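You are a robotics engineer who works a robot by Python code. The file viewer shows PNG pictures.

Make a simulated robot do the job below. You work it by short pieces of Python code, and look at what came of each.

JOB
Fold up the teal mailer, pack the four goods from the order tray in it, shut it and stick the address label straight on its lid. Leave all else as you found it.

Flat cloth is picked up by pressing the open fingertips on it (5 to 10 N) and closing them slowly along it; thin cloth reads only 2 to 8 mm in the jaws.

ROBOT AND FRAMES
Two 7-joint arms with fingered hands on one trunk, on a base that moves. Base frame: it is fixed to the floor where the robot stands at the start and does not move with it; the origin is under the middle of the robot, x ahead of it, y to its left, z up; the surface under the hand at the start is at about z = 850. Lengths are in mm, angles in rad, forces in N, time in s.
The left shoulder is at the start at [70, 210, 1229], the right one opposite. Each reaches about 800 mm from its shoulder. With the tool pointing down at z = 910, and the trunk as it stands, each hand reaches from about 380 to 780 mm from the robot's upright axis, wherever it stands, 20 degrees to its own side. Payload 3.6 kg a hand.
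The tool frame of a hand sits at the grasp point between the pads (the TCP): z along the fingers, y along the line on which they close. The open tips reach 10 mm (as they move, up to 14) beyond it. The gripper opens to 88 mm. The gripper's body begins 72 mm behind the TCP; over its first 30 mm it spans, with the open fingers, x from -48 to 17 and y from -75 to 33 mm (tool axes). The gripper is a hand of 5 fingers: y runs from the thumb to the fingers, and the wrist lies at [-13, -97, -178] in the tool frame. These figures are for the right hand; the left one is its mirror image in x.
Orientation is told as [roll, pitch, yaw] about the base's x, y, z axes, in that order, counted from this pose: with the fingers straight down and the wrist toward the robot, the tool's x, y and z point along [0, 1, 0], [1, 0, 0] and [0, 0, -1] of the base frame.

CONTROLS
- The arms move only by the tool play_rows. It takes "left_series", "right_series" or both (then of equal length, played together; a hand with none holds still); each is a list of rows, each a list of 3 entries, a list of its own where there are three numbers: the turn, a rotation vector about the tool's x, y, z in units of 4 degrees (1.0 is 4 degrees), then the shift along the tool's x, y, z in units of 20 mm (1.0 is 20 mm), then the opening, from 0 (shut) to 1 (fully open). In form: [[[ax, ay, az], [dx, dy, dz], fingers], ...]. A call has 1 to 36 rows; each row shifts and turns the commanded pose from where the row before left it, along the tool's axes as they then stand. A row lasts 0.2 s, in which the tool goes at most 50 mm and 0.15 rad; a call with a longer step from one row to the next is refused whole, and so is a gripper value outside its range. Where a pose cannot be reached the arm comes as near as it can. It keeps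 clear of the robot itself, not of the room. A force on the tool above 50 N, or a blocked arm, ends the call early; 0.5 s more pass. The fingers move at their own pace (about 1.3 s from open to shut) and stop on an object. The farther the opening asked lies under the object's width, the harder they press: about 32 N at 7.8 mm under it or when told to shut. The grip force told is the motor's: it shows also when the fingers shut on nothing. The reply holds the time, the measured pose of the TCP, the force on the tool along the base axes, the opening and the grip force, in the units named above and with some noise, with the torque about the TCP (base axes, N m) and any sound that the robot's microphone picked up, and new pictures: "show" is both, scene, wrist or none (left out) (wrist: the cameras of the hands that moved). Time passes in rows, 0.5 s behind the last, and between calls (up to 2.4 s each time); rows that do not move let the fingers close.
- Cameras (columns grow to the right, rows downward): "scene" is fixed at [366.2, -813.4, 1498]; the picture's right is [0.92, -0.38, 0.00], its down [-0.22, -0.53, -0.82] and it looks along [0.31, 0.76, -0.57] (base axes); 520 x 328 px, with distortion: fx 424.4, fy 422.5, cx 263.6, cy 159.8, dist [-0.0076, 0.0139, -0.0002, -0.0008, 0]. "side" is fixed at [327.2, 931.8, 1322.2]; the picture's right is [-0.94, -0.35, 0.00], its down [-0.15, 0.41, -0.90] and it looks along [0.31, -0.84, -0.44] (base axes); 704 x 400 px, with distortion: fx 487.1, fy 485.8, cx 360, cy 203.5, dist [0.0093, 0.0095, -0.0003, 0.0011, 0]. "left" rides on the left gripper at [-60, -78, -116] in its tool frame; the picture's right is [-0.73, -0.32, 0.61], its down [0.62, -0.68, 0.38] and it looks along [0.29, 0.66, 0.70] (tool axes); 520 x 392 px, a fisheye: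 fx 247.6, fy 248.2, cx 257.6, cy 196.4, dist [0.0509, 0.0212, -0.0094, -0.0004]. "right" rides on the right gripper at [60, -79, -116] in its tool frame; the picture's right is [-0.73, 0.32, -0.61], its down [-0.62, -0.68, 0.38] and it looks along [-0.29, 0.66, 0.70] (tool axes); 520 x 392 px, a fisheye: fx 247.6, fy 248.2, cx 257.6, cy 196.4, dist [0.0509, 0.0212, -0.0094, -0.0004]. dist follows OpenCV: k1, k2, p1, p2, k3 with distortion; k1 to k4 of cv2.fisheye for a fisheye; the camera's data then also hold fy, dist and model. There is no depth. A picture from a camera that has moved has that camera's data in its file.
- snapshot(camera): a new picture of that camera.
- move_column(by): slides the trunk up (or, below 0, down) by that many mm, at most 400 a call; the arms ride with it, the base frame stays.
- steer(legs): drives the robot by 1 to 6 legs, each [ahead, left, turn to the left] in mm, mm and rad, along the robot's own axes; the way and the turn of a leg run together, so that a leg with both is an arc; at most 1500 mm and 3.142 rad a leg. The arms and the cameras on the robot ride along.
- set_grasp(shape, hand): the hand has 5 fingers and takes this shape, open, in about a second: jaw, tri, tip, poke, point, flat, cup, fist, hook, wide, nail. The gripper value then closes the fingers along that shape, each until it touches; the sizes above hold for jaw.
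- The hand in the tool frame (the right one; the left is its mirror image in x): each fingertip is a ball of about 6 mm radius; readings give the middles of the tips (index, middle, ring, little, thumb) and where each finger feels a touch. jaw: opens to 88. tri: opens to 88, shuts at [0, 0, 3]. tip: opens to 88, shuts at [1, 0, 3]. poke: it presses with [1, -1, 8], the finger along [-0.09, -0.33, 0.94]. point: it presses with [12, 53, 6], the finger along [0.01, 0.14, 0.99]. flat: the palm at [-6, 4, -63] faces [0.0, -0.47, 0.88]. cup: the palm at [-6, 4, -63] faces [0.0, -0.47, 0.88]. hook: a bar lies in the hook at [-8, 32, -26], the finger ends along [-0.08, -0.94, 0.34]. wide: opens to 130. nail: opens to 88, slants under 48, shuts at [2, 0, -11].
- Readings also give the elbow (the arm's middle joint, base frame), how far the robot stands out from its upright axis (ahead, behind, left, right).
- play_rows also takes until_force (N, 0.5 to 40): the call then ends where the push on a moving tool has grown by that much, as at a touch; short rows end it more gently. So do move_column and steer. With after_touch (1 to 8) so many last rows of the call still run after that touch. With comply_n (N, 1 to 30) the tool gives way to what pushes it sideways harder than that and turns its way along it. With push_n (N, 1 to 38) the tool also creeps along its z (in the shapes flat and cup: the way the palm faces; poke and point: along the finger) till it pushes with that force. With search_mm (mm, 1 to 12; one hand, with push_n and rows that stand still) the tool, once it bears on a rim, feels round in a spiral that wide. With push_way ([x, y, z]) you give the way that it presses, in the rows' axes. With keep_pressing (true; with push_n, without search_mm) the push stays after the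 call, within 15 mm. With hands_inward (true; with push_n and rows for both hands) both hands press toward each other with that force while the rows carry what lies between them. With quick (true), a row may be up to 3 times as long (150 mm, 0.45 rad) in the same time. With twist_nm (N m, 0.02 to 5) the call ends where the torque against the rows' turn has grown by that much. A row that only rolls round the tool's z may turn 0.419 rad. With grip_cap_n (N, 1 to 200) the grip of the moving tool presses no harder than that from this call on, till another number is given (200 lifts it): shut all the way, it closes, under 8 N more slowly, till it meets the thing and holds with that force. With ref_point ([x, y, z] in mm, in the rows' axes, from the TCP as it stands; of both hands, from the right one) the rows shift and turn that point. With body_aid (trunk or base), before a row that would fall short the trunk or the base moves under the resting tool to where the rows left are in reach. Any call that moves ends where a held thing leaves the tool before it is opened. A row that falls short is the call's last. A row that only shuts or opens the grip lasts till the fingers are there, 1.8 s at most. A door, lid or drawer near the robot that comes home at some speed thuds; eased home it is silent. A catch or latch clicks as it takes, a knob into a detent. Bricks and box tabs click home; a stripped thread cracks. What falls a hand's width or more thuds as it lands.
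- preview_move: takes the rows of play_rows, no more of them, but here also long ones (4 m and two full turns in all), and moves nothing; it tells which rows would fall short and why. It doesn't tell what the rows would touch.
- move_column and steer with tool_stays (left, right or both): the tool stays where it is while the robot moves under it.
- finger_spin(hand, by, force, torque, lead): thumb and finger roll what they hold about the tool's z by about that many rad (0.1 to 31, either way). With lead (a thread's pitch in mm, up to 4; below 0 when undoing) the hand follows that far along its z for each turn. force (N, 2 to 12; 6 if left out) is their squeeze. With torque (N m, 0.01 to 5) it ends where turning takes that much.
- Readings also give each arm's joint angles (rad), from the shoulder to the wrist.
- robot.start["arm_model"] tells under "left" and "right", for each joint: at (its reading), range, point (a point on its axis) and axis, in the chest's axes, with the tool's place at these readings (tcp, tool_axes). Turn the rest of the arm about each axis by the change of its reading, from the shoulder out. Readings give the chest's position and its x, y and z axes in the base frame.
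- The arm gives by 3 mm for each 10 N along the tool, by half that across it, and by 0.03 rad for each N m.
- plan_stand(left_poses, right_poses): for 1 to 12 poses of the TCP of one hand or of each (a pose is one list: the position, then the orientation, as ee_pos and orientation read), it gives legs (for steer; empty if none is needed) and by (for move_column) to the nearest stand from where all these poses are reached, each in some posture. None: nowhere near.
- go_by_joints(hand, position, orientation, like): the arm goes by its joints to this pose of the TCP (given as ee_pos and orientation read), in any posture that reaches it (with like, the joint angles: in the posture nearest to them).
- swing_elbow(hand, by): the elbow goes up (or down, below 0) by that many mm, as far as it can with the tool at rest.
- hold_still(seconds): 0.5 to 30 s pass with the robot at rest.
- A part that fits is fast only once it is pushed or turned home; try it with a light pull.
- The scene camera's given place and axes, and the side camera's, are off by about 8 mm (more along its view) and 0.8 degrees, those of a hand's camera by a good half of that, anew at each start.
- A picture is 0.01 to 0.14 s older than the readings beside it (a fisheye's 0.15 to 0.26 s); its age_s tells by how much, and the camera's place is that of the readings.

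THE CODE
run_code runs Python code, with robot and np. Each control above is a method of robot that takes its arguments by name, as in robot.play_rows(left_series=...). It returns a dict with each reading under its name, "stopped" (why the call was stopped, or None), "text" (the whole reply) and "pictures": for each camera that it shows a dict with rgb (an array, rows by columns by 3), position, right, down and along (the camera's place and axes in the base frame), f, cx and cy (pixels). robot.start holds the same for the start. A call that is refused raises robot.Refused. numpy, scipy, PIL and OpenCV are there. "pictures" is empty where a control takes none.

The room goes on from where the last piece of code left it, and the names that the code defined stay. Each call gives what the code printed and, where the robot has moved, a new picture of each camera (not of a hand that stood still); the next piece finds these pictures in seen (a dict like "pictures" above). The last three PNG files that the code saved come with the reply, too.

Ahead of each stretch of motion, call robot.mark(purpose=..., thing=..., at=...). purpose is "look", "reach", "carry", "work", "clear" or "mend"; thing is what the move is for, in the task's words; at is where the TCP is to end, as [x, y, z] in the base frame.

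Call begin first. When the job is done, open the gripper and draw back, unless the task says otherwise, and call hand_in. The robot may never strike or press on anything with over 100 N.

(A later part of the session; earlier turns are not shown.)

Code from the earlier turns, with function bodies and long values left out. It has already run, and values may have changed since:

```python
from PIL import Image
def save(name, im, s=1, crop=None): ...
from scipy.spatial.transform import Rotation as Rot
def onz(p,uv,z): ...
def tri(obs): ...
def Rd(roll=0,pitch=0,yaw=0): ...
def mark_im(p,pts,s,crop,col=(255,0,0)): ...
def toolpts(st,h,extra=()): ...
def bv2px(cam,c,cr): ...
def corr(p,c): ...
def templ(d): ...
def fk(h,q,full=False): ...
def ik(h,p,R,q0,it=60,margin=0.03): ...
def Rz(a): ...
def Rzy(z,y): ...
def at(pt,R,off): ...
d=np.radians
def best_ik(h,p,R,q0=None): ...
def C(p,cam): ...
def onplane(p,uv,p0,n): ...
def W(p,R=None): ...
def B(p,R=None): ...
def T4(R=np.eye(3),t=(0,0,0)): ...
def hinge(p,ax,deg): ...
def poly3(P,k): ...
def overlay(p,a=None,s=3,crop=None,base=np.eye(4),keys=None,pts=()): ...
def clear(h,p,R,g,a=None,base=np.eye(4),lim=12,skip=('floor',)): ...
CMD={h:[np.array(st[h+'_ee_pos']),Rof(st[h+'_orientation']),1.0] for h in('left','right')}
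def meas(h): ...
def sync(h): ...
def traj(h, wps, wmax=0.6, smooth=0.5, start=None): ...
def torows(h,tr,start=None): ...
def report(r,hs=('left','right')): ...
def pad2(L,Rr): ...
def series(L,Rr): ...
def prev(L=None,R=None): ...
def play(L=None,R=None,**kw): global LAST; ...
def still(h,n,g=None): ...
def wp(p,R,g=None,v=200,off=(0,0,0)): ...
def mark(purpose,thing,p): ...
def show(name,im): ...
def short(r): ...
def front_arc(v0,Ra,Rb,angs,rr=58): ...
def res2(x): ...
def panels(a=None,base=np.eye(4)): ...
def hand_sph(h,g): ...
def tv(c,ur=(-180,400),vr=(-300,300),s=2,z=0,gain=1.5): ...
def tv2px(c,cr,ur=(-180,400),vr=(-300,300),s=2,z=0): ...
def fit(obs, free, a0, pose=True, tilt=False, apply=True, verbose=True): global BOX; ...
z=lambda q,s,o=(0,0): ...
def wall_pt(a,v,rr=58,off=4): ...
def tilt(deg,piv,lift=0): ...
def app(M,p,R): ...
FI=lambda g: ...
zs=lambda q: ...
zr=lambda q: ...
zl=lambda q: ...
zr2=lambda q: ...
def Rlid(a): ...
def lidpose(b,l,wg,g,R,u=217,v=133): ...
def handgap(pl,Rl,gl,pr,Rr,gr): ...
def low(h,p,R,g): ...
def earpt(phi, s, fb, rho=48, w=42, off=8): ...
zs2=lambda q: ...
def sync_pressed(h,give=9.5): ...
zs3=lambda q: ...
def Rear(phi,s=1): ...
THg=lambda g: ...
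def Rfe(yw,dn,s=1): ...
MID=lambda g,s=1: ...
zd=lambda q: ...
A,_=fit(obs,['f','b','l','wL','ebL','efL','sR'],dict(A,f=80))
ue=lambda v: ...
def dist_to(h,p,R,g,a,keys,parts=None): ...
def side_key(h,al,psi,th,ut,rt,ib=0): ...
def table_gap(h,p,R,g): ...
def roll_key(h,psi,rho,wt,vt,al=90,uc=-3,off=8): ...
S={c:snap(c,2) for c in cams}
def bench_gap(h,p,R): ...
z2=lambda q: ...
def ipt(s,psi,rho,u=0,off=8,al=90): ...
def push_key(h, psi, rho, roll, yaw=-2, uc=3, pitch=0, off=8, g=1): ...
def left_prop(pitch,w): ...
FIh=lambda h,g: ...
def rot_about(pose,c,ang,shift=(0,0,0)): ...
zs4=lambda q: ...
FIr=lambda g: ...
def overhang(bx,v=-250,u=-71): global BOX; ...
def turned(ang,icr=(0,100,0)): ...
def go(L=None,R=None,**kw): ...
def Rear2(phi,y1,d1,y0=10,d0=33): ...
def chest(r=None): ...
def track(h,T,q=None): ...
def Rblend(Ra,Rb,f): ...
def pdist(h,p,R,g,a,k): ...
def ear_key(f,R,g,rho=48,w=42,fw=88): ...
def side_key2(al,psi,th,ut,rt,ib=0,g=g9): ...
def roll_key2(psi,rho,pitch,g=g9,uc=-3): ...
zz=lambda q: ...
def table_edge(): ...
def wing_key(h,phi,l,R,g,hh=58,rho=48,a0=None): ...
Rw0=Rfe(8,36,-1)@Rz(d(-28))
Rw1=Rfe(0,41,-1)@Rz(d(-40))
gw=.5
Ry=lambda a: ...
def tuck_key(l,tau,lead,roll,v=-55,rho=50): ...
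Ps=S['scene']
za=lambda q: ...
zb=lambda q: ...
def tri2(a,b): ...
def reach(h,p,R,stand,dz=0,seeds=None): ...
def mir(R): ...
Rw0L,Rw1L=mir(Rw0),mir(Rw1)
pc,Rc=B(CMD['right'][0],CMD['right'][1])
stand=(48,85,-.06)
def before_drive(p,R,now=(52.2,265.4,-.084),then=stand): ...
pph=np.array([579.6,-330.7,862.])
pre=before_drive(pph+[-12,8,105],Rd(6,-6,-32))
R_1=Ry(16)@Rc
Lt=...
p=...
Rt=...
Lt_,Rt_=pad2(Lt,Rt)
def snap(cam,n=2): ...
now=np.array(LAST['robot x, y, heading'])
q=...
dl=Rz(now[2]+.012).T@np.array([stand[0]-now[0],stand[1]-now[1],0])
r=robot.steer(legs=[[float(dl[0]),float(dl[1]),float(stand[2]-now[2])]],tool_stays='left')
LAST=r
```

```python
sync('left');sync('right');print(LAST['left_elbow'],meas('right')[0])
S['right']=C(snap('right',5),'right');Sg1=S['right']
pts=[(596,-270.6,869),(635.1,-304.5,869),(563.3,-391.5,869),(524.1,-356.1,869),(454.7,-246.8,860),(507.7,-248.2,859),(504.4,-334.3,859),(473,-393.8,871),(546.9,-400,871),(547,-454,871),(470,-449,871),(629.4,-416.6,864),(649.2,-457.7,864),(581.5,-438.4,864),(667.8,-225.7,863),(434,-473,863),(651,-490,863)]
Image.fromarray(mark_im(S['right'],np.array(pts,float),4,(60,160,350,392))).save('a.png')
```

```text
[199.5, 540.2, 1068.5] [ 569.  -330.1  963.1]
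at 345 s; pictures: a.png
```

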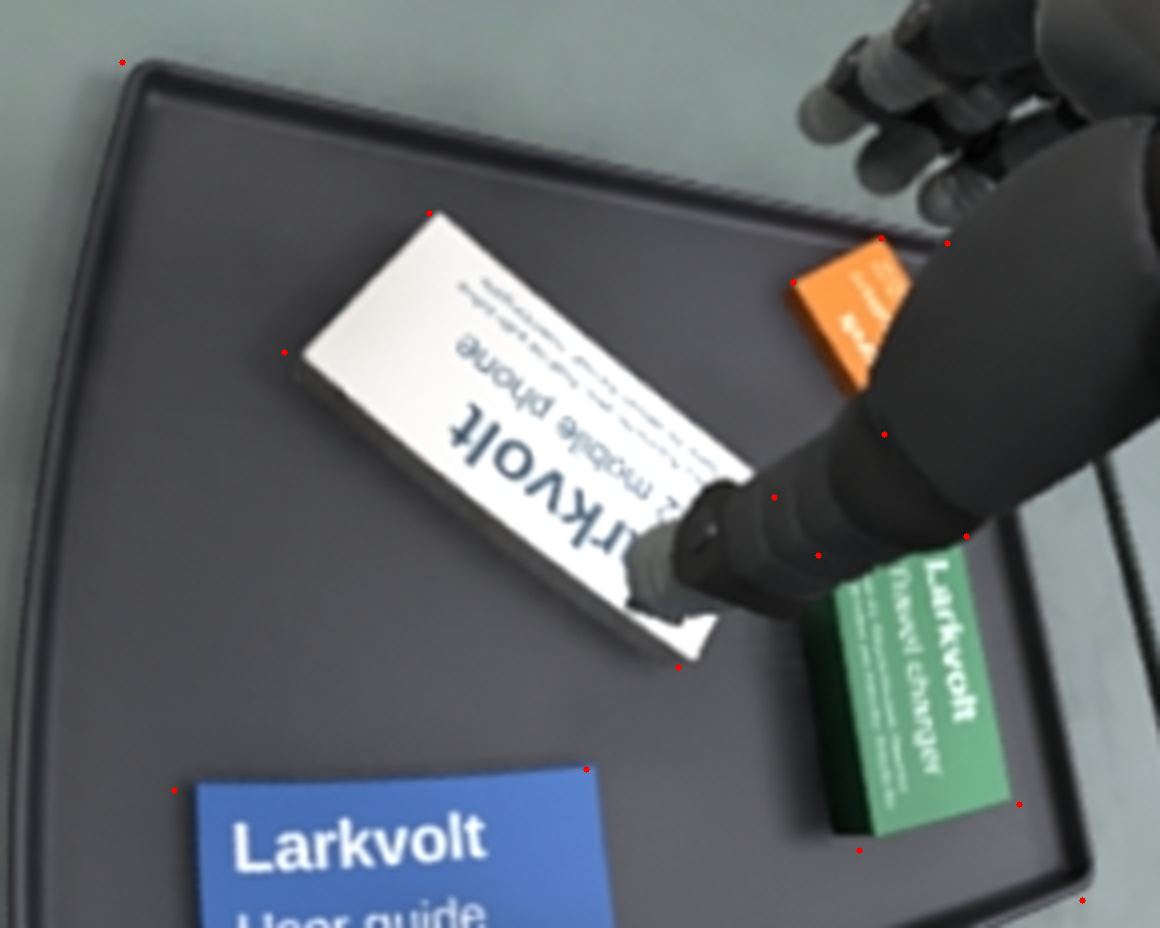

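```python
zg=lambda q:z(q,4,(60,160))
def oz(q,h_): return onz(Sg1,zg(q),h_)[0].round(1)
print('phone',[oz(q,869) for q in [(302,354),(439,211),(695,658)]])
print('guide',[oz(q,859) for q in [(196,783),(596,767)]])
print('charger',[oz(q,872) for q in [(875,835),(1011,798),(962,548),(835,595)]],'bottom',oz((834,831),854))
print('batt',[oz(q,864) for q in [(793,284),(883,237),(862,392)]])
print('rim inner top',[oz(q,863) for q in [(155,72),(600,180),(900,243),(1005,520),(1075,868)]])
# triangulate with the scene picture
for qs,qr in [((521,205),(302,354)),((669,241),(439,211)),((404,466),(695,658)),((250,252),(196,783)),((319,452),(596,767)),((282,617),(875,835)),((807,524),(793,284)),((934,614),(883,237))]:
    X,e=tri([(Ps,za(qs)),(Sg1,zg(qr))]);print(X.round(1),e)
X,e=tri([(Ps,za((405,497))),(Sg1,zg((652,665)))]);print('phone foot',X.round(1),e)
```

```text
phone [array([ 596. , -274.4,  869. ]), array([ 636.1, -307. ,  869. ]), array([ 525.9, -360.7,  869. ])]
guide [array([ 508.9, -252.4,  859. ]), array([ 504.7, -336.7,  859. ])]
charger [array([ 475.7, -398.6,  872. ]), array([ 472.7, -445.5,  872. ]), array([ 543.7, -450. ,  872. ]), array([ 536.1, -401.9,  872. ])] bottom [ 476.6 -399.8  854. ]
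batt [array([ 629. , -416.2,  864. ]), array([ 649.8, -458.4,  864. ]), array([ 594.8, -433.4,  864. ])]
rim inner top [array([ 666.8, -234.1,  863. ]), array([ 656.4, -356.1,  863. ]), array([ 648.9, -466.6,  863. ]), array([ 551.7, -480.7,  863. ]), array([ 444. , -472.9,  863. ])]
[ 594.9 -273.9  872.4] [array([-0.1,  0. ]), array([ 0. , -0.2])]
[ 634.6 -306.1  871.7] [array([ 0., -0.]), array([0., 0.])]
[ 524.7 -358.6  872.3] [array([ 0.6, -0.2]), array([-0. ,  1.1])]
[ 508.1 -252.   862.9] [array([ 0.5, -0. ]), array([-0.2,  1.2])]
[ 504.3 -335.7  861. ] [array([ 0.2, -0. ]), array([-0. ,  0.5])]
[ 475.1 -396.3  874.6] [array([ 0.7, -0.1]), array([0. , 1.1])]
[ 629.4 -416.5  863.7] [array([-0.1,  0.1]), array([-0. , -0.2])]
[ 649.3 -457.8  864.5] [array([ 0., -0.]), array([0. , 0.1])]
phone foot [ 525.3 -356.5  854.8] [array([ 0.5, -0.2]), array([-0. ,  1.1])]
at 345 s; pictures: none, as the robot has not moved
```

```python
def wpw(p,R,g=None,v=200): return (np.array(p,float),R,g,v)
Rph=Rd(8,0,-39);pph=np.array([579.7,-332.5,866.5])+Rz(d(-39))@[0,6,0]
Rt=traj('right',[wpw(pph+[-3,0,45],Rph,.85,130),wpw(pph,Rph,.85,80)])
def carry_wps(p_from,R_from,pB,RB,zs=105,g=0):
    Rw=W((0,0,0),RB)[1]
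    return [wpw(p_from+[0,0,35],R_from,g,110),wpw(p_from*[1,1,0]+[-45,70,852.8+zs-8],Rblend(R_from,Rw,.3),g,220),(W((-42,-215,zs+4)),Rblend(R_from,Rw,.85),g,280),wp((-40,-90,zs+2),RB,g,240),wp((pB[0]-14,pB[1]-6,zs-10),RB,g,180),wp((pB[0],pB[1],pB[2]+22),RB,g,130)]
RB=Rd(8,0,3);pB=np.array([12,34,12.])
Rc1=traj('right',carry_wps(pph,Rph,pB,RB),start=[pph,Rph,0])
print(len(Rt),len(Rc1));print([clear('right',*B(p,R),.58,A,lim=14) for p,R,g in Rc1[8:]])
pv=robot.preview_move(**series(None,Rt+Rc1));print(short(pv));print([q.round(2) for q,e in track('right',Rt+Rc1)[-6::5]])
if 'every row' in pv['text']:
    mark('reach','phone in the order tray',pph)
    r=play(None,Rt,until_force=None) if False else play(None,Rt)
    r=play(None,still('right',1,0.)+still('right',2,0.),grip_cap_n=16);print(r['right_fingertips'])
```

```text
6 19
[{}, {}, {}, {'wR': ('ring', 13.1)}, {}, {}, {}, {}, {}, {}, {}]
every row is in reach
[array([ 1.71, -0.07, -2.  ,  1.88,  0.91, -1.32,  2.23]), array([ 1.52, -0.3 , -2.08,  1.38,  0.89, -1.16,  2.09])]
t 347.1 stopped: None
  right B [ 165.9 -532.    16.4] [  7.8   0.1 -31.3] err [-0.4 -0.3  2.7] 0.2 F [-0.3 -0.1 -0.4] w 74.3 gf 0.1 q [ 0.62  1.02 -0.86  1.63  0.54 -1.08  1.32]
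  * stops so far 1
t 349.3 stopped: None
  right B [ 166.  -531.5   16.6] [  8.    0.1 -31.3] err [-0.3  0.2  2.9] 0.1 F [0.2 0.1 0.6] w 44.1 gf 15.7 q [ 0.62  1.02 -0.86  1.63  0.54 -1.08  1.32]
  * left_mean force [-0.11, 0.03, 0.04]
  * right_mean force [0.07, 0.15, 0.05]
  * right_touch [[5.9, 25.5, 2.7], [-9.8, 23.2, 2.5], [-22.8, 24.5, -0.4], None, [1.4, -26.3, 2.6]]
  * stops so far 1
[[3.8, 27.6, 2.9], [-9.9, 28.3, 3.3], [-24.0, 27.4, -0.5], [-35.4, 25.3, -10.0], [1.8, -30.3, 3.4]]
at 349 s; pictures: scene, right, side
```

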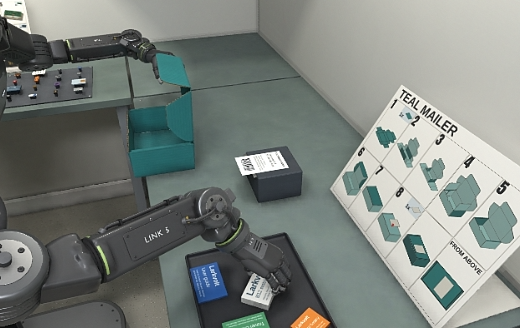

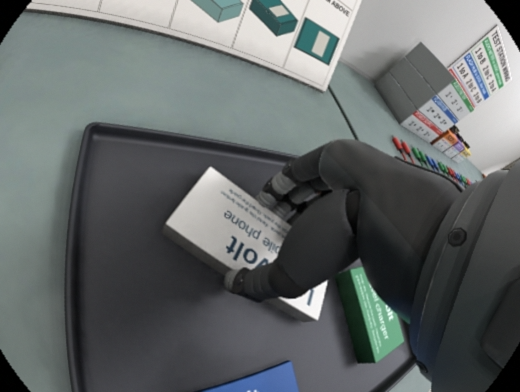

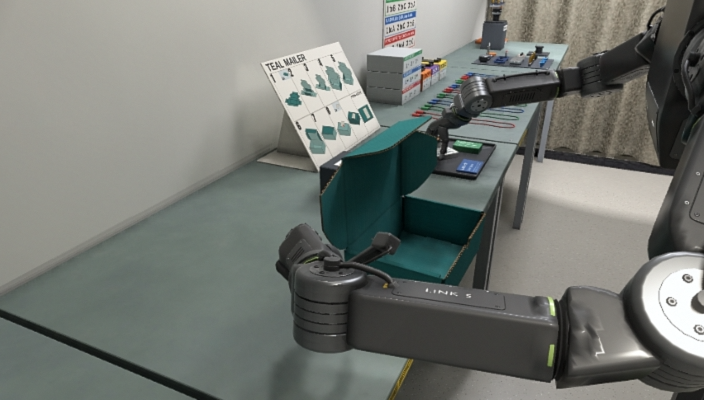

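```python
Rc1=traj('right',carry_wps(pph,Rph,pB,RB,zs=108))
mark('carry','phone',W(pB))
r=go(None,Rc1);print(r['right_fingertips'])
for c in ['right','left']: S[c]=C(snap(c,4),c)
p=dict(S['right']);p['rgb']=np.clip(p['rgb']*1.8,0,255).astype(np.uint8)
Image.fromarray(overlay(p,A,2.5,keys=['floor'])).save('b.png')
```

```text
Traceback (most recent call last):
  File "code138", line 3, in <module>
    r=go(None,Rc1);print(r['right_fingertips'])
  File "code95", line 7, in go
    return play(L,R,**kw)
  File "code11", line 119, in play
    r=robot.play_rows(**series(L,R),**kw);LAST=r
Refused: row 6 steps farther than a row can; nothing moved
at 349 s; pictures: scene, side
```

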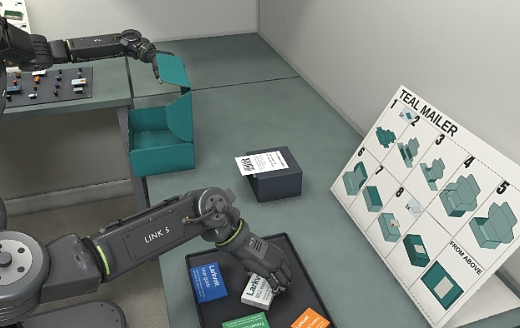

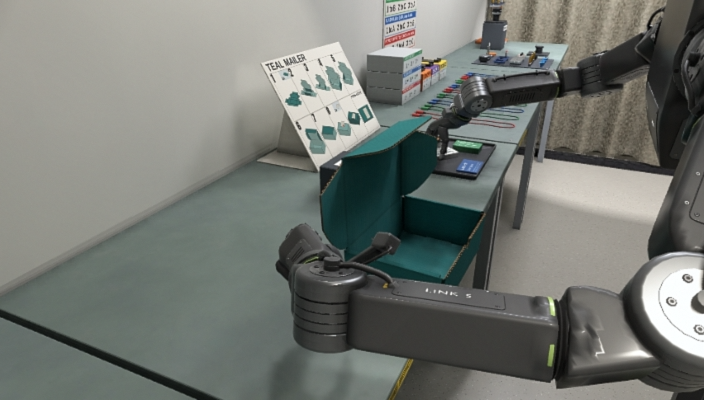

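```python
_traj=traj
def traj(h,wps,**kw): return _traj(h,[(p,R,g,min(v,238)) for p,R,g,v in wps],**kw)
Rc1=traj('right',carry_wps(pph,Rph,pB,RB,zs=108))
r=go(None,Rc1);print(r['right_fingertips'])
for c in ['right','left']: S[c]=C(snap(c,4),c)
p=dict(S['right']);p['rgb']=np.clip(p['rgb']*1.8,0,255).astype(np.uint8)
Image.fromarray(overlay(p,A,2.5,keys=['floor'])).save('b.png')
```

```text
t 354.6 stopped: None
  right B [11.6 33.5 35.3] [ 7.8 -0.2  2.8] err [-0.4 -0.5  1.3] 0.3 F [ 0.8 -0.5 -0.4] w 43.3 gf 16.2 q [ 1.25 -0.19 -1.78  1.41  0.6  -1.38  1.87]
  * right_touch [[4.3, 24.2, 2.8], [-8.7, 23.3, 2.0], [-23.3, 23.5, -0.3], None, [0.5, -26.8, 3.1]]
  * stops so far 1
[[6.1, 28.2, 2.2], [-9.3, 27.9, 3.1], [-23.3, 27.1, -0.4], [-35.4, 23.1, -9.8], [0.0, -30.9, 2.7]]
at 355 s; pictures: scene, right, side, b.png
```

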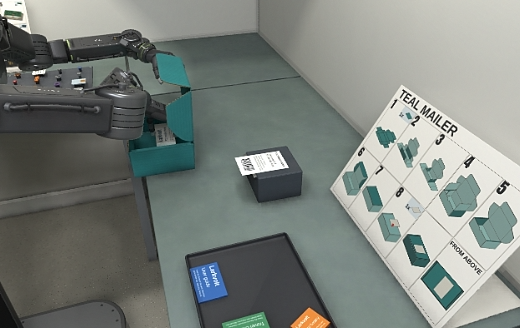

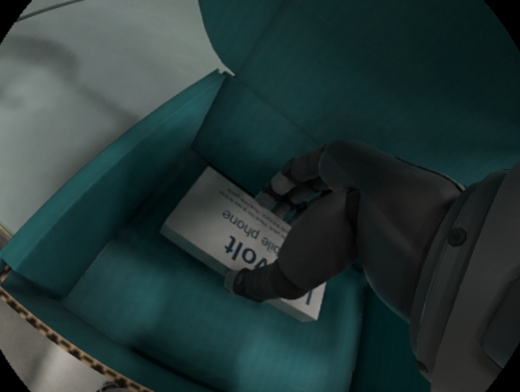

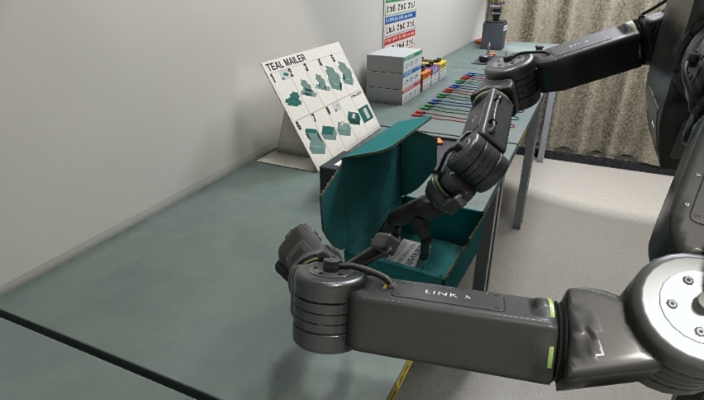

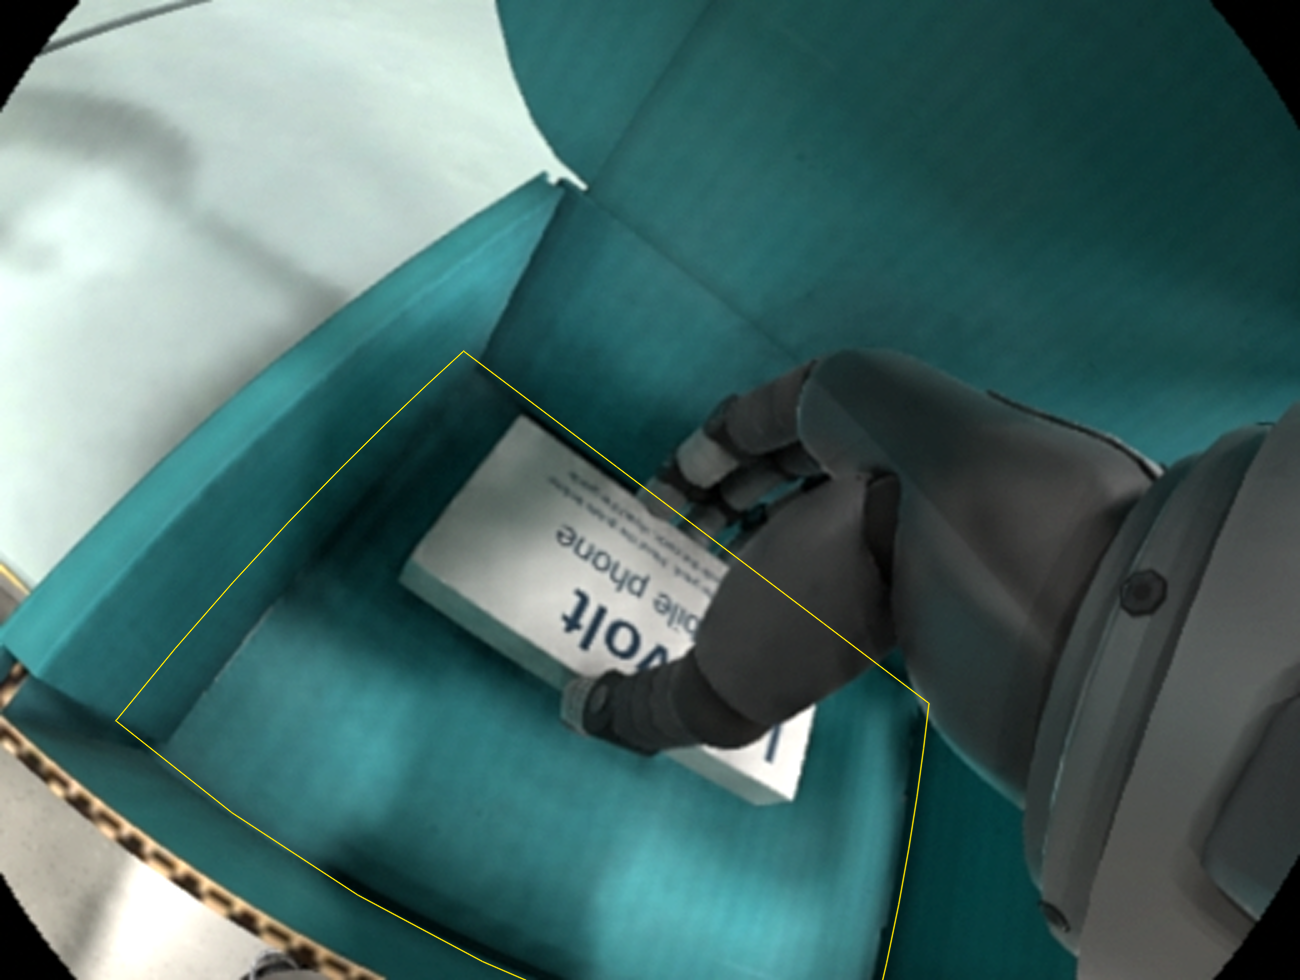

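```python
pc,Rc=B(CMD['right'][0],CMD['right'][1])
Rt=traj('right',[wp(pc+[0,-3,-26],Rc,0,25)],smooth=0)
r=play(None,Rt,until_force=3);sync('right');print(r['right_fingertips'])
S['right']=C(snap('right',10),'right')
im=np.clip((S['right']['rgb'].astype(float)/255)**.7*330,0,255).astype(np.uint8)
save('a.png',im,8,(320,260,420,392));save('b.png',im,7,(20,160,160,320))
```

```text
t 356.5 stopped: stopped in row 6 (right hand): the force on the tool changed by as much as was asked; the commanded pose now lies on the row's line, as far along as the tool got
  right B [11.8 31.8 14.6] [ 7.8 -0.2  2.8] err [-0.2  0.8  6.6] 0.3 F [-1.   0.4 -0.2] w 43.2 gf 15.8 q [ 1.11 -0.17 -1.71  1.38  0.47 -1.4   1.79]
  * right_touch [[4.8, 25.5, 3.2], [-8.7, 24.2, 2.7], [-22.8, 24.3, -0.5], None, [0.0, -27.3, 1.9]]
  * stops so far 1
  * stopped in row 6 (right hand) the force on the tool changed by as much as was asked; the commanded pose now lies on the row's line, as far along as the tool got
[[6.1, 28.2, 2.2], [-9.3, 27.9, 3.1], [-23.3, 27.1, -0.4], [-34.8, 23.7, -10.6], [0.0, -30.9, 2.7]]
at 357 s; pictures: scene, right, side, a.png, b.png
```

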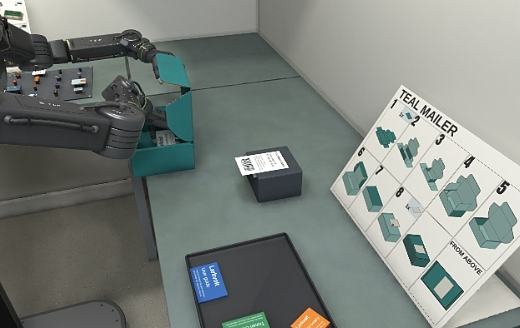

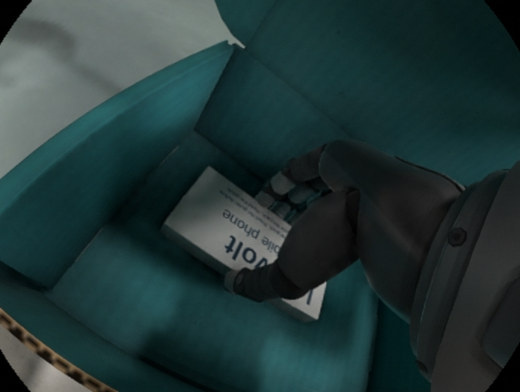

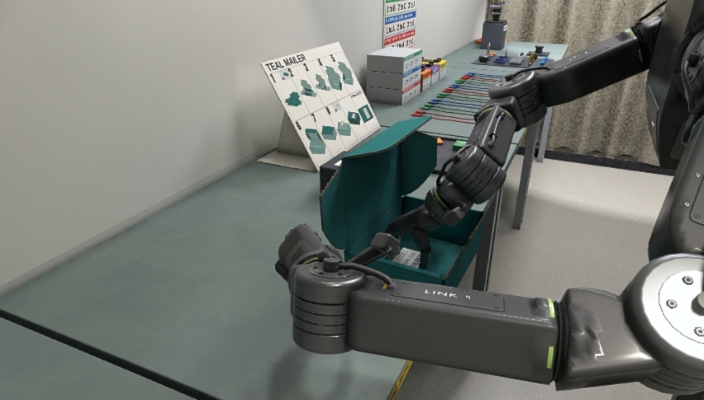

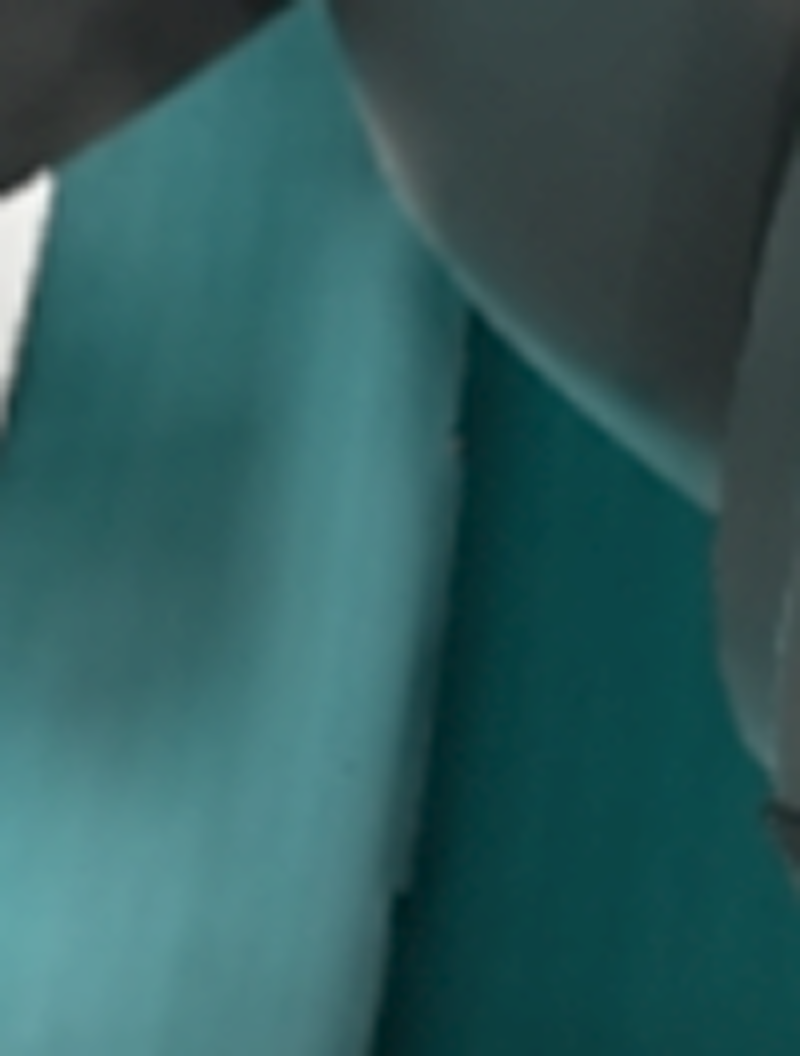

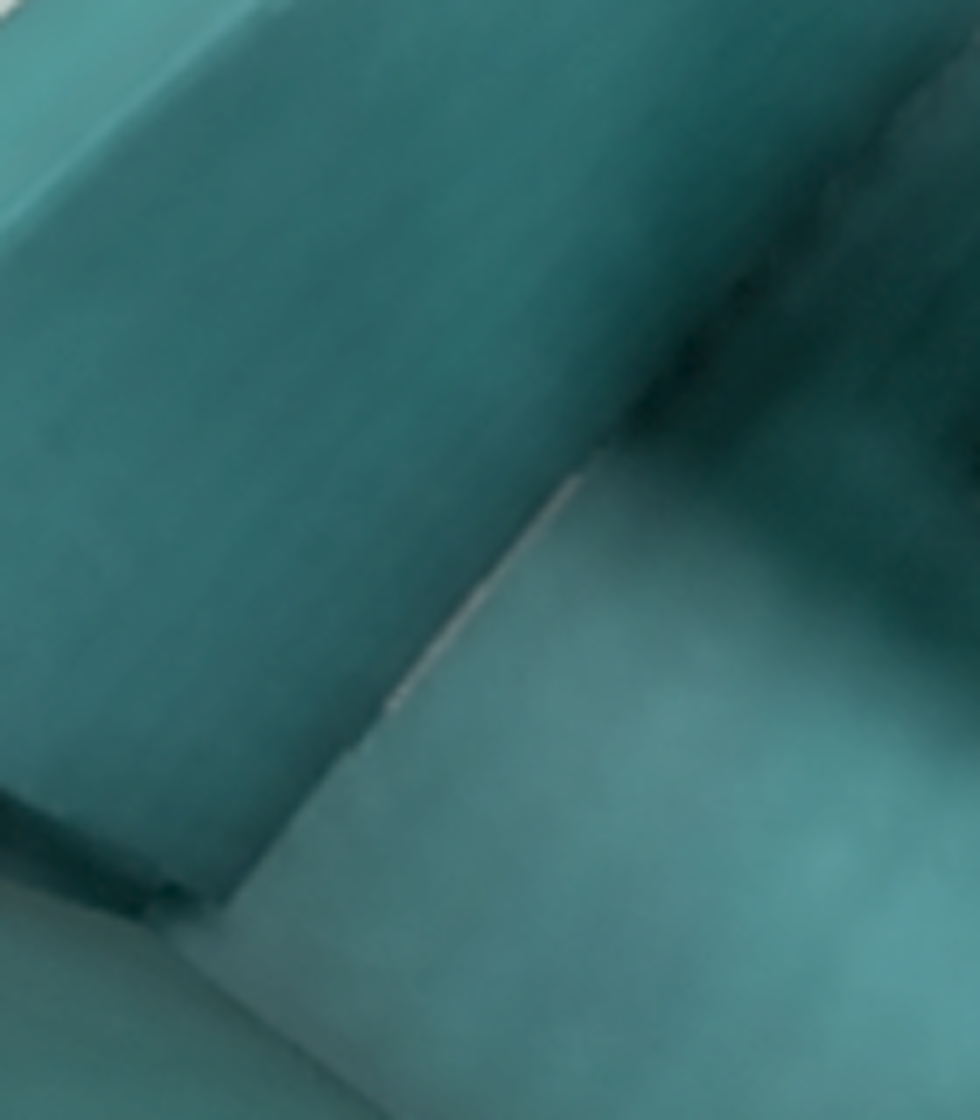

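```python
im=S['right']['rgb'].astype(float);rat=np.clip((im[...,0]+2)/(im[...,1]+2),0,1.1)/1.1*255;rat=np.repeat(rat[...,None],3,2).astype(np.uint8)
save('a.png',rat,8,(320,260,420,392));save('b.png',rat,6,(20,120,220,320))
```

```text
at 357 s; pictures: a.png, b.png
```

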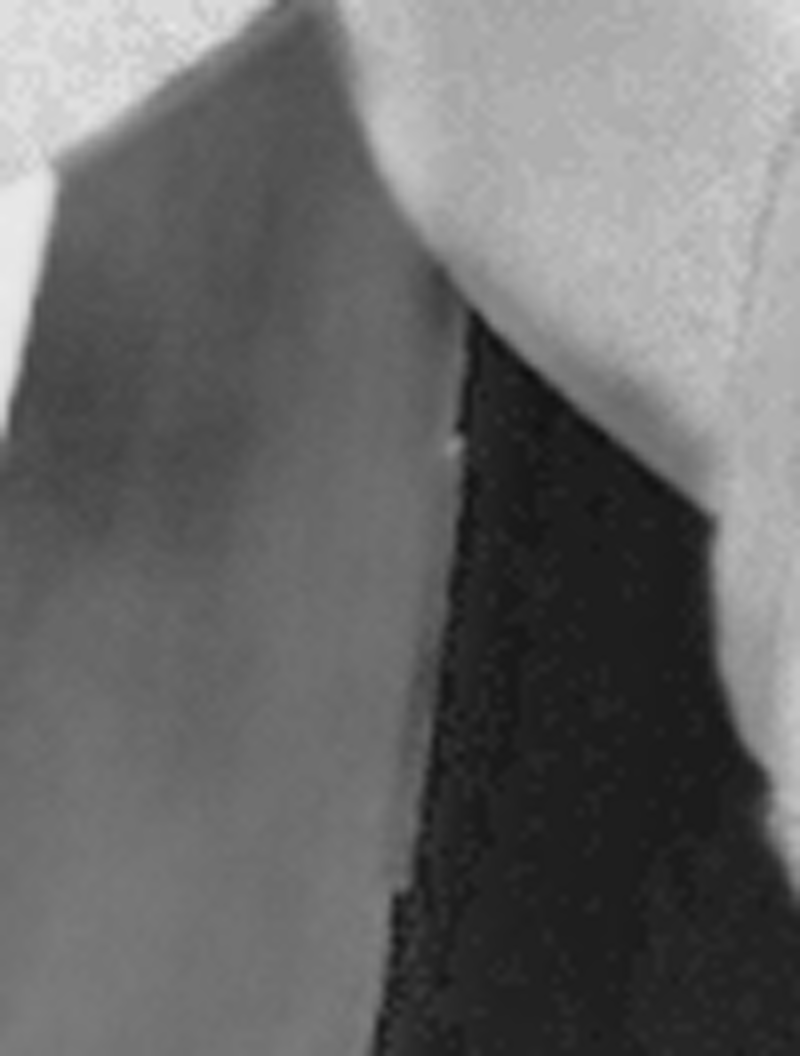

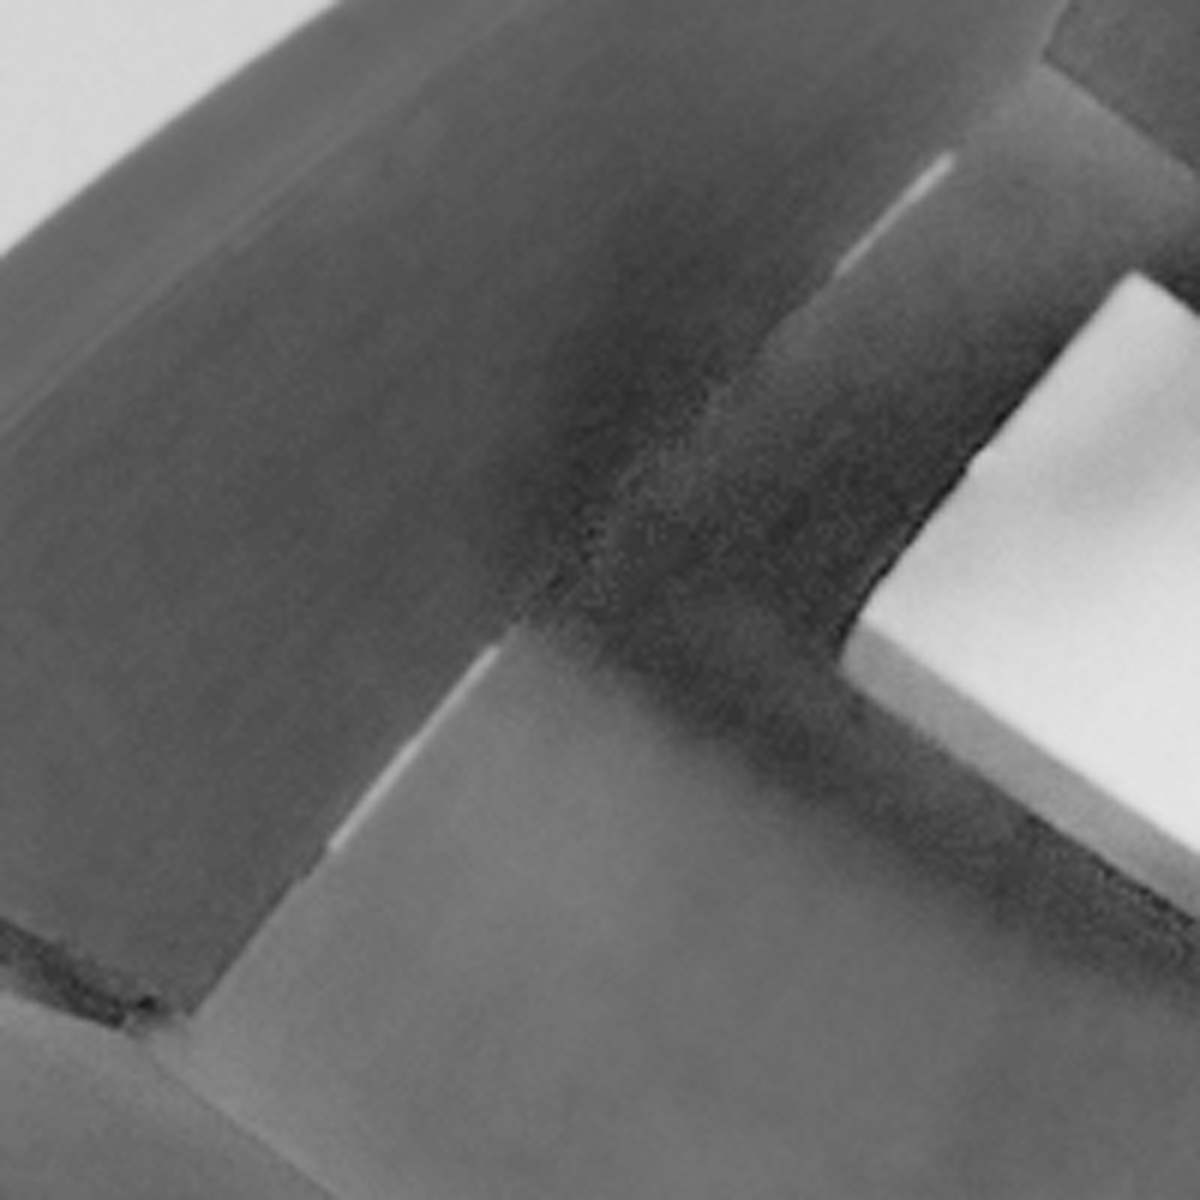

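```python
pc,Rc=B(CMD['right'][0],CMD['right'][1])
Rg=Rd(2,0,87.4);pg=np.array([474.5,-292.3,864.])
def leave_wps(pc,Rc,g0,p_to,R_to,g1):
    Rw=W((0,0,0),Rc)[1]
    return [wp(pc+[0,0,3],Rc,g0,20),wp(pc+[-4,-2,35],Rc,g0,130),wp((min(pc[0],0)-22,min(pc[1],0)-22,102),Rc,g0,200),(W((-42,-135,106)),Rblend(Rw,R_to,.18),g0,238),(p_to*[1,1,0]+[-12,90,955],Rblend(Rw,R_to,.75),g1,238),wpw(p_to,R_to,g1,170)]
Rt=traj('right',leave_wps(pc,Rc,.78,pg+[0,0,62],Rg,1),wmax=.7)
print(len(Rt),[clear('right',*B(p,R),g,A,lim=10) for p,R,g in Rt[:13]])
mark('reach','user guide in the order tray',pg)
r=go(None,Rt)
if r:
    r=robot.set_grasp(shape='wide',hand='right');LAST=r;CMD['right'][2]=1.;print(r['right_fingertips'],r['right_grip_width'])
    S['right']=C(snap('right',4),'right');Sg2=S['right']
    pts=[(508.1,-252,861),(504.3,-335.7,861),(454.7,-248.5,861),(450,-333,861)]
    Image.fromarray(mark_im(S['right'],np.array(pts,float),2.5,(0,0,520,392))).save('a.png')
```

```text
21 [{}, {}, {}, {}, {}, {}, {}, {}, {}, {}, {'wR': ('ring', 6.2)}, {}, {}]
t 362.2 stopped: None
  right B [  56.6 -511.7   73.2] [ 2.3 -0.4 95.5] err [ 3.1 -0.5  0. ] 0.6 F [-0.2 -0.4 -0.4] w 86.1 gf 0.1 q [ 1.59  1.19 -2.02  1.46  2.36 -1.13 -1.64]
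  * stops so far 1
[[5.4, 71.0, -10.7], [-8.5, 69.3, -10.4], [-22.9, 67.4, -12.0], [-37.9, 63.4, -29.7], [-1.5, -69.8, -11.6]] 128.5
at 363 s; pictures: scene, right, side, a.png
```

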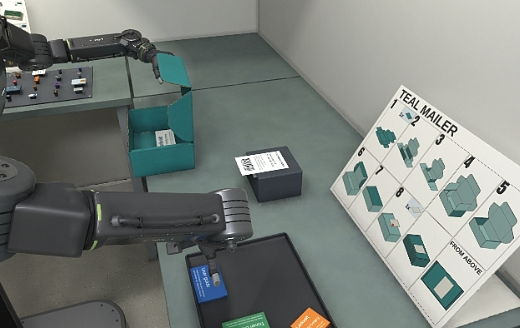

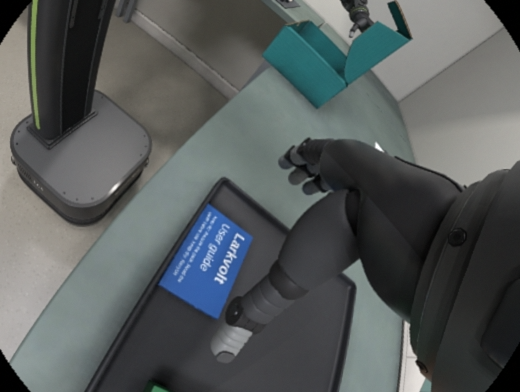

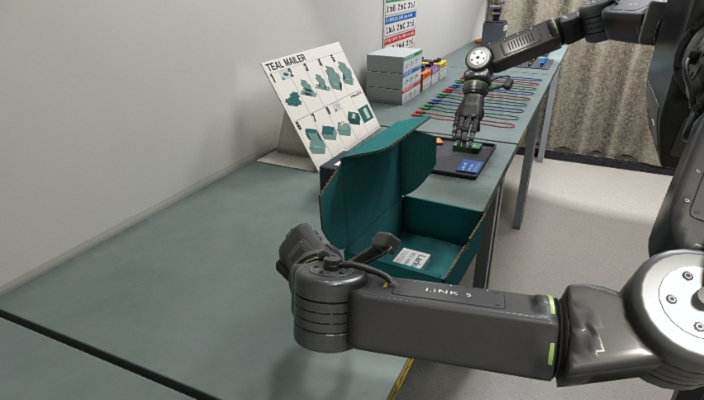

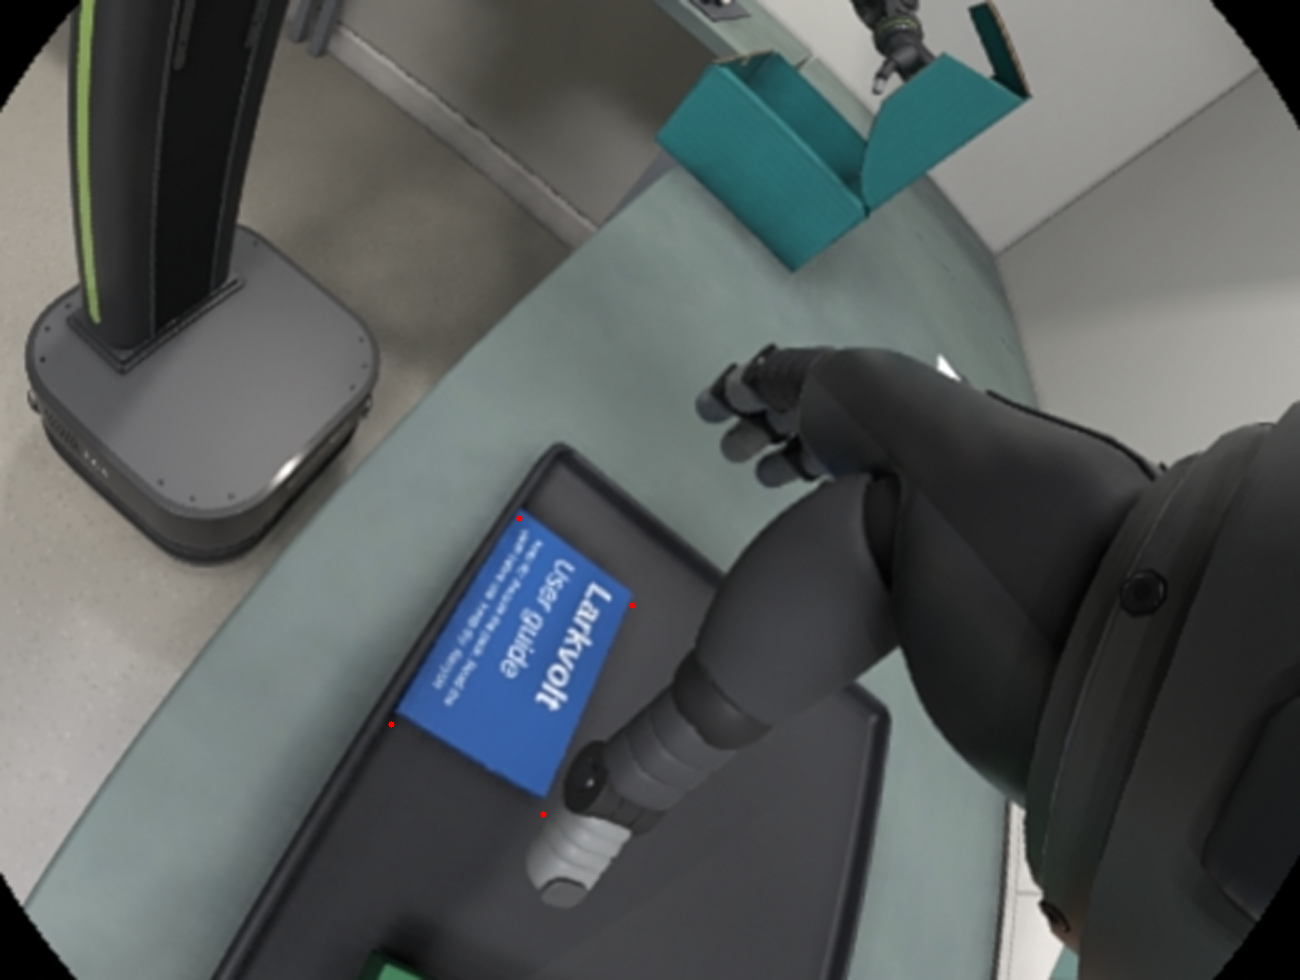

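```python
Cg=np.array([onz(Sg2,z(q,2.5,(0,0)),860.5)[0] for q in [(520,510),(632,597),(545,794),(398,712)]]);print(Cg.round(1),Cg.mean(0),np.linalg.norm(Cg[1]-Cg[2]),np.linalg.norm(Cg[0]-Cg[3]))
pm,Rm=meas('right');print(pm,CMD['right'][0])
cg=(Cg.mean(0)+np.array([479.3,-292.3,860.5]))/2;pg=np.array([cg[0]-5.5,cg[1]+.3,864.]);print(pg)
err=pm-CMD['right'][0]
Rt=traj('right',[wpw(pg+[0,0,30]-err*[1,1,0],Rg,.80,110),wpw(pg+[0,0,8]-err*[1,1,0],Rg,.78,60)])
r=go(None,Rt);print(r['right_fingertips'],toolpts(r,'right').round(1))
S['right']=C(snap('right',3),'right');save('a.png',S['right']['rgb'],4,(140,130,360,392))
```

```text
[[ 453.2 -245.   860.5]
 [ 506.8 -248.5  860.5]
 [ 502.6 -329.4  860.5]
 [ 449.9 -328.7  860.5]] [ 478.13 -287.91  860.5 ] 80.98203943281221 83.78668018904108
[ 477.5 -293.   925.6] [ 474.5 -292.3  926. ]
[ 473.22 -289.81  864.  ]
t 364.7 stopped: None
  right B [  50.3 -509.4   16.2] [ 2.3 -0.3 95.4] err [ 1.4 -0.7 -3. ] 0.5 F [0.1 0.  0.4] w 104.4 gf 0.0 q [ 1.52  1.13 -2.1   1.4   2.43 -1.02 -1.75]
  * stops so far 1
[[4.9, 55.7, -1.7], [-9.7, 56.6, -1.1], [-23.0, 58.2, -3.7], [-36.0, 53.8, -20.9], [-0.4, -57.7, -3.2]] [[ 469.  -234.2  871.2]
 [ 483.6 -233.9  870.1]
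 [ 497.  -232.8  872.1]
 [ 510.5 -237.9  888.8]
 [ 469.6 -347.7  871.8]]
at 365 s; pictures: scene, right, side, a.png
```

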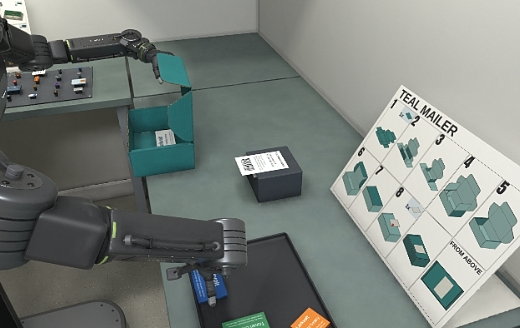

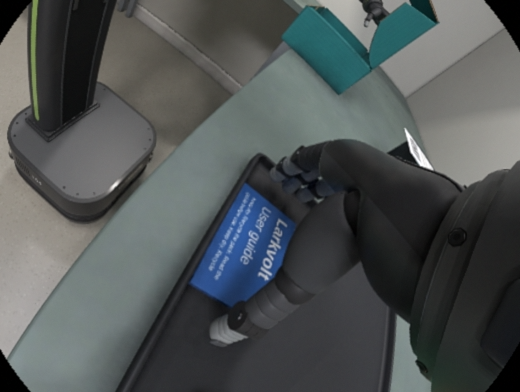

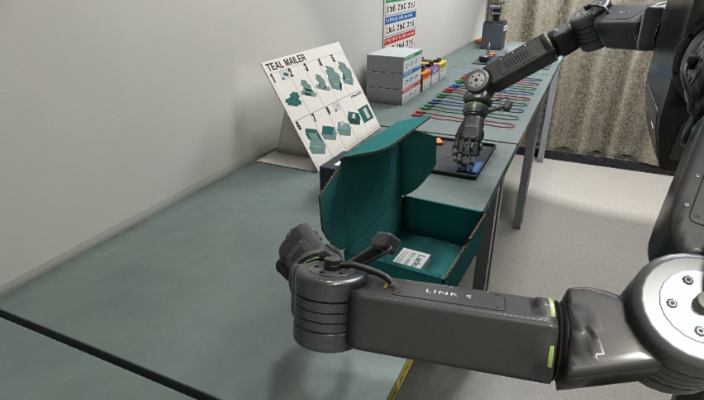

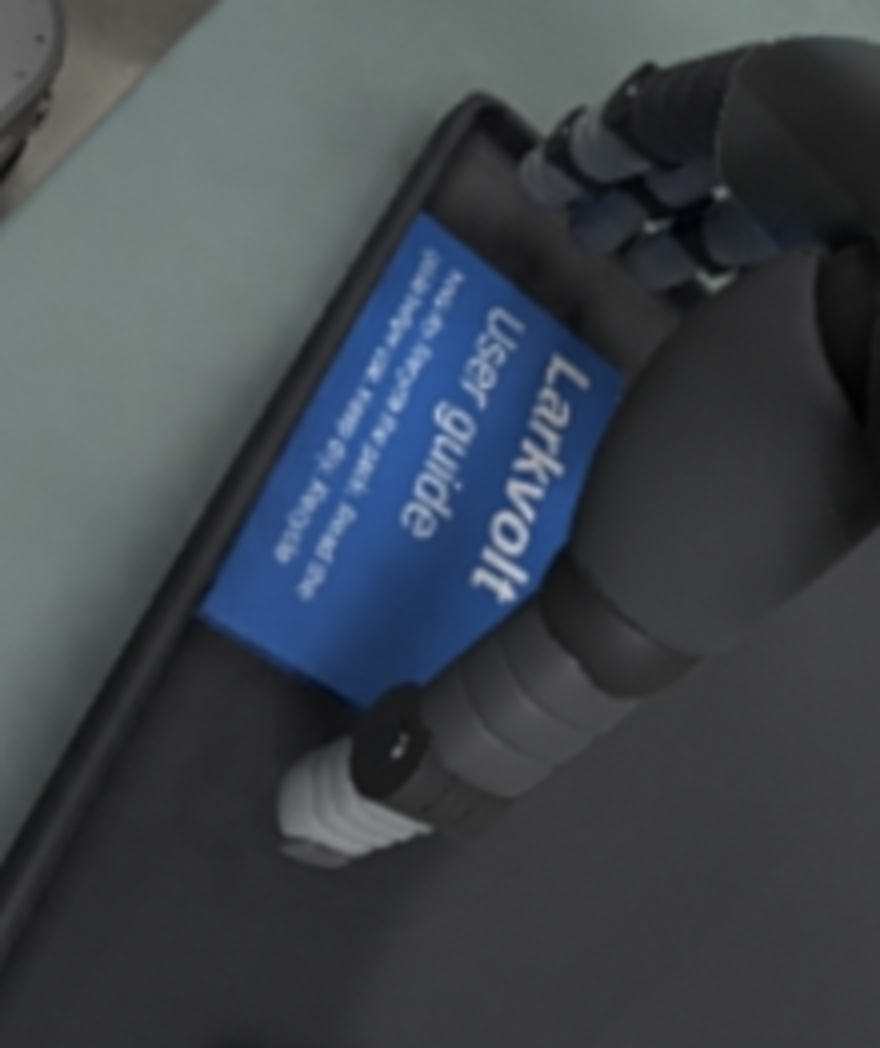

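```python
p,R,g=CMD['right']
Rt=traj('right',[wpw(p+[0,0,-5],R,.72,15)],smooth=0)
r=play(None,Rt);print(toolpts(r,'right').round(1))
r=play(None,still('right',5),push_n=3);print(toolpts(r,'right').round(1))
r=play(None,still('right',1,0.)+still('right',4,0.),push_n=3,grip_cap_n=9);print(r['right_fingertips'],toolpts(r,'right').round(1))
```

```text
t 365.7 stopped: None
  right B [  50.7 -508.1   11.7] [ 2.3 -0.3 95.4] err [ 1.8  0.6 -2.5] 0.5 F [-0.7  0.1  1.1] w 96.3 gf 2.8 q [ 1.51  1.13 -2.1   1.4   2.44 -1.01 -1.76]
  * stops so far 1
[[ 470.  -236.9  863.8]
 [ 483.2 -236.7  863.9]
 [ 496.8 -236.7  866.2]
 [ 510.9 -241.2  879.9]
 [ 469.2 -339.1  862.5]]
t 367.3 stopped: None
  right B [  50.2 -507.9    8.5] [ 2.3 -0.5 95.5] err [ 1.3  0.8 -5.7] 0.7 F [ 0.9 -0.4  2.9] w 93.8 gf 0.0 q [ 1.49  1.12 -2.09  1.39  2.44 -1.01 -1.77]
  * left_mean force [-0.05, 0.11, 0.03]
  * right_mean force [0.24, 0.02, 0.96]
  * right_touch [None, [-12.4, 55.8, 7.6], None, None, None]
  * stops so far 1
[[ 469.5 -236.6  860.7]
 [ 482.7 -235.8  858.5]
 [ 496.3 -236.6  862.5]
 [ 508.7 -244.5  875.2]
 [ 468.9 -342.   860.9]]
t 369.1 stopped: None
  right B [  52.3 -508.    10. ] [ 2.2 -0.6 95.5] err [ 3.4  0.7 -4.2] 0.7 F [0.2 0.4 4. ] w 77.7 gf 5.0 q [ 1.49  1.12 -2.09  1.39  2.44 -1.01 -1.77]
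  * left_mean force [-0.13, -0.22, 0.06]
  * right_mean force [-0.19, 0.49, 4.25]
  * right_touch [[5.3, 41.7, 5.2], [-13.1, 50.5, 9.4], [-23.4, 41.4, 4.7], None, [0.5, -42.8, 3.0]]
  * stops so far 1
[[5.4, 45.7, 3.1], [-8.3, 48.3, 3.1], [-23.2, 44.3, 0.2], [-34.9, 38.8, -11.6], [0.5, -48.7, 2.6]] [[ 470.1 -243.   860.4]
 [ 483.8 -240.9  859.9]
 [ 498.7 -245.6  862.2]
 [ 510.6 -251.7  873.5]
 [ 471.1 -337.5  859.7]]
at 369 s; pictures: scene, right, side
```

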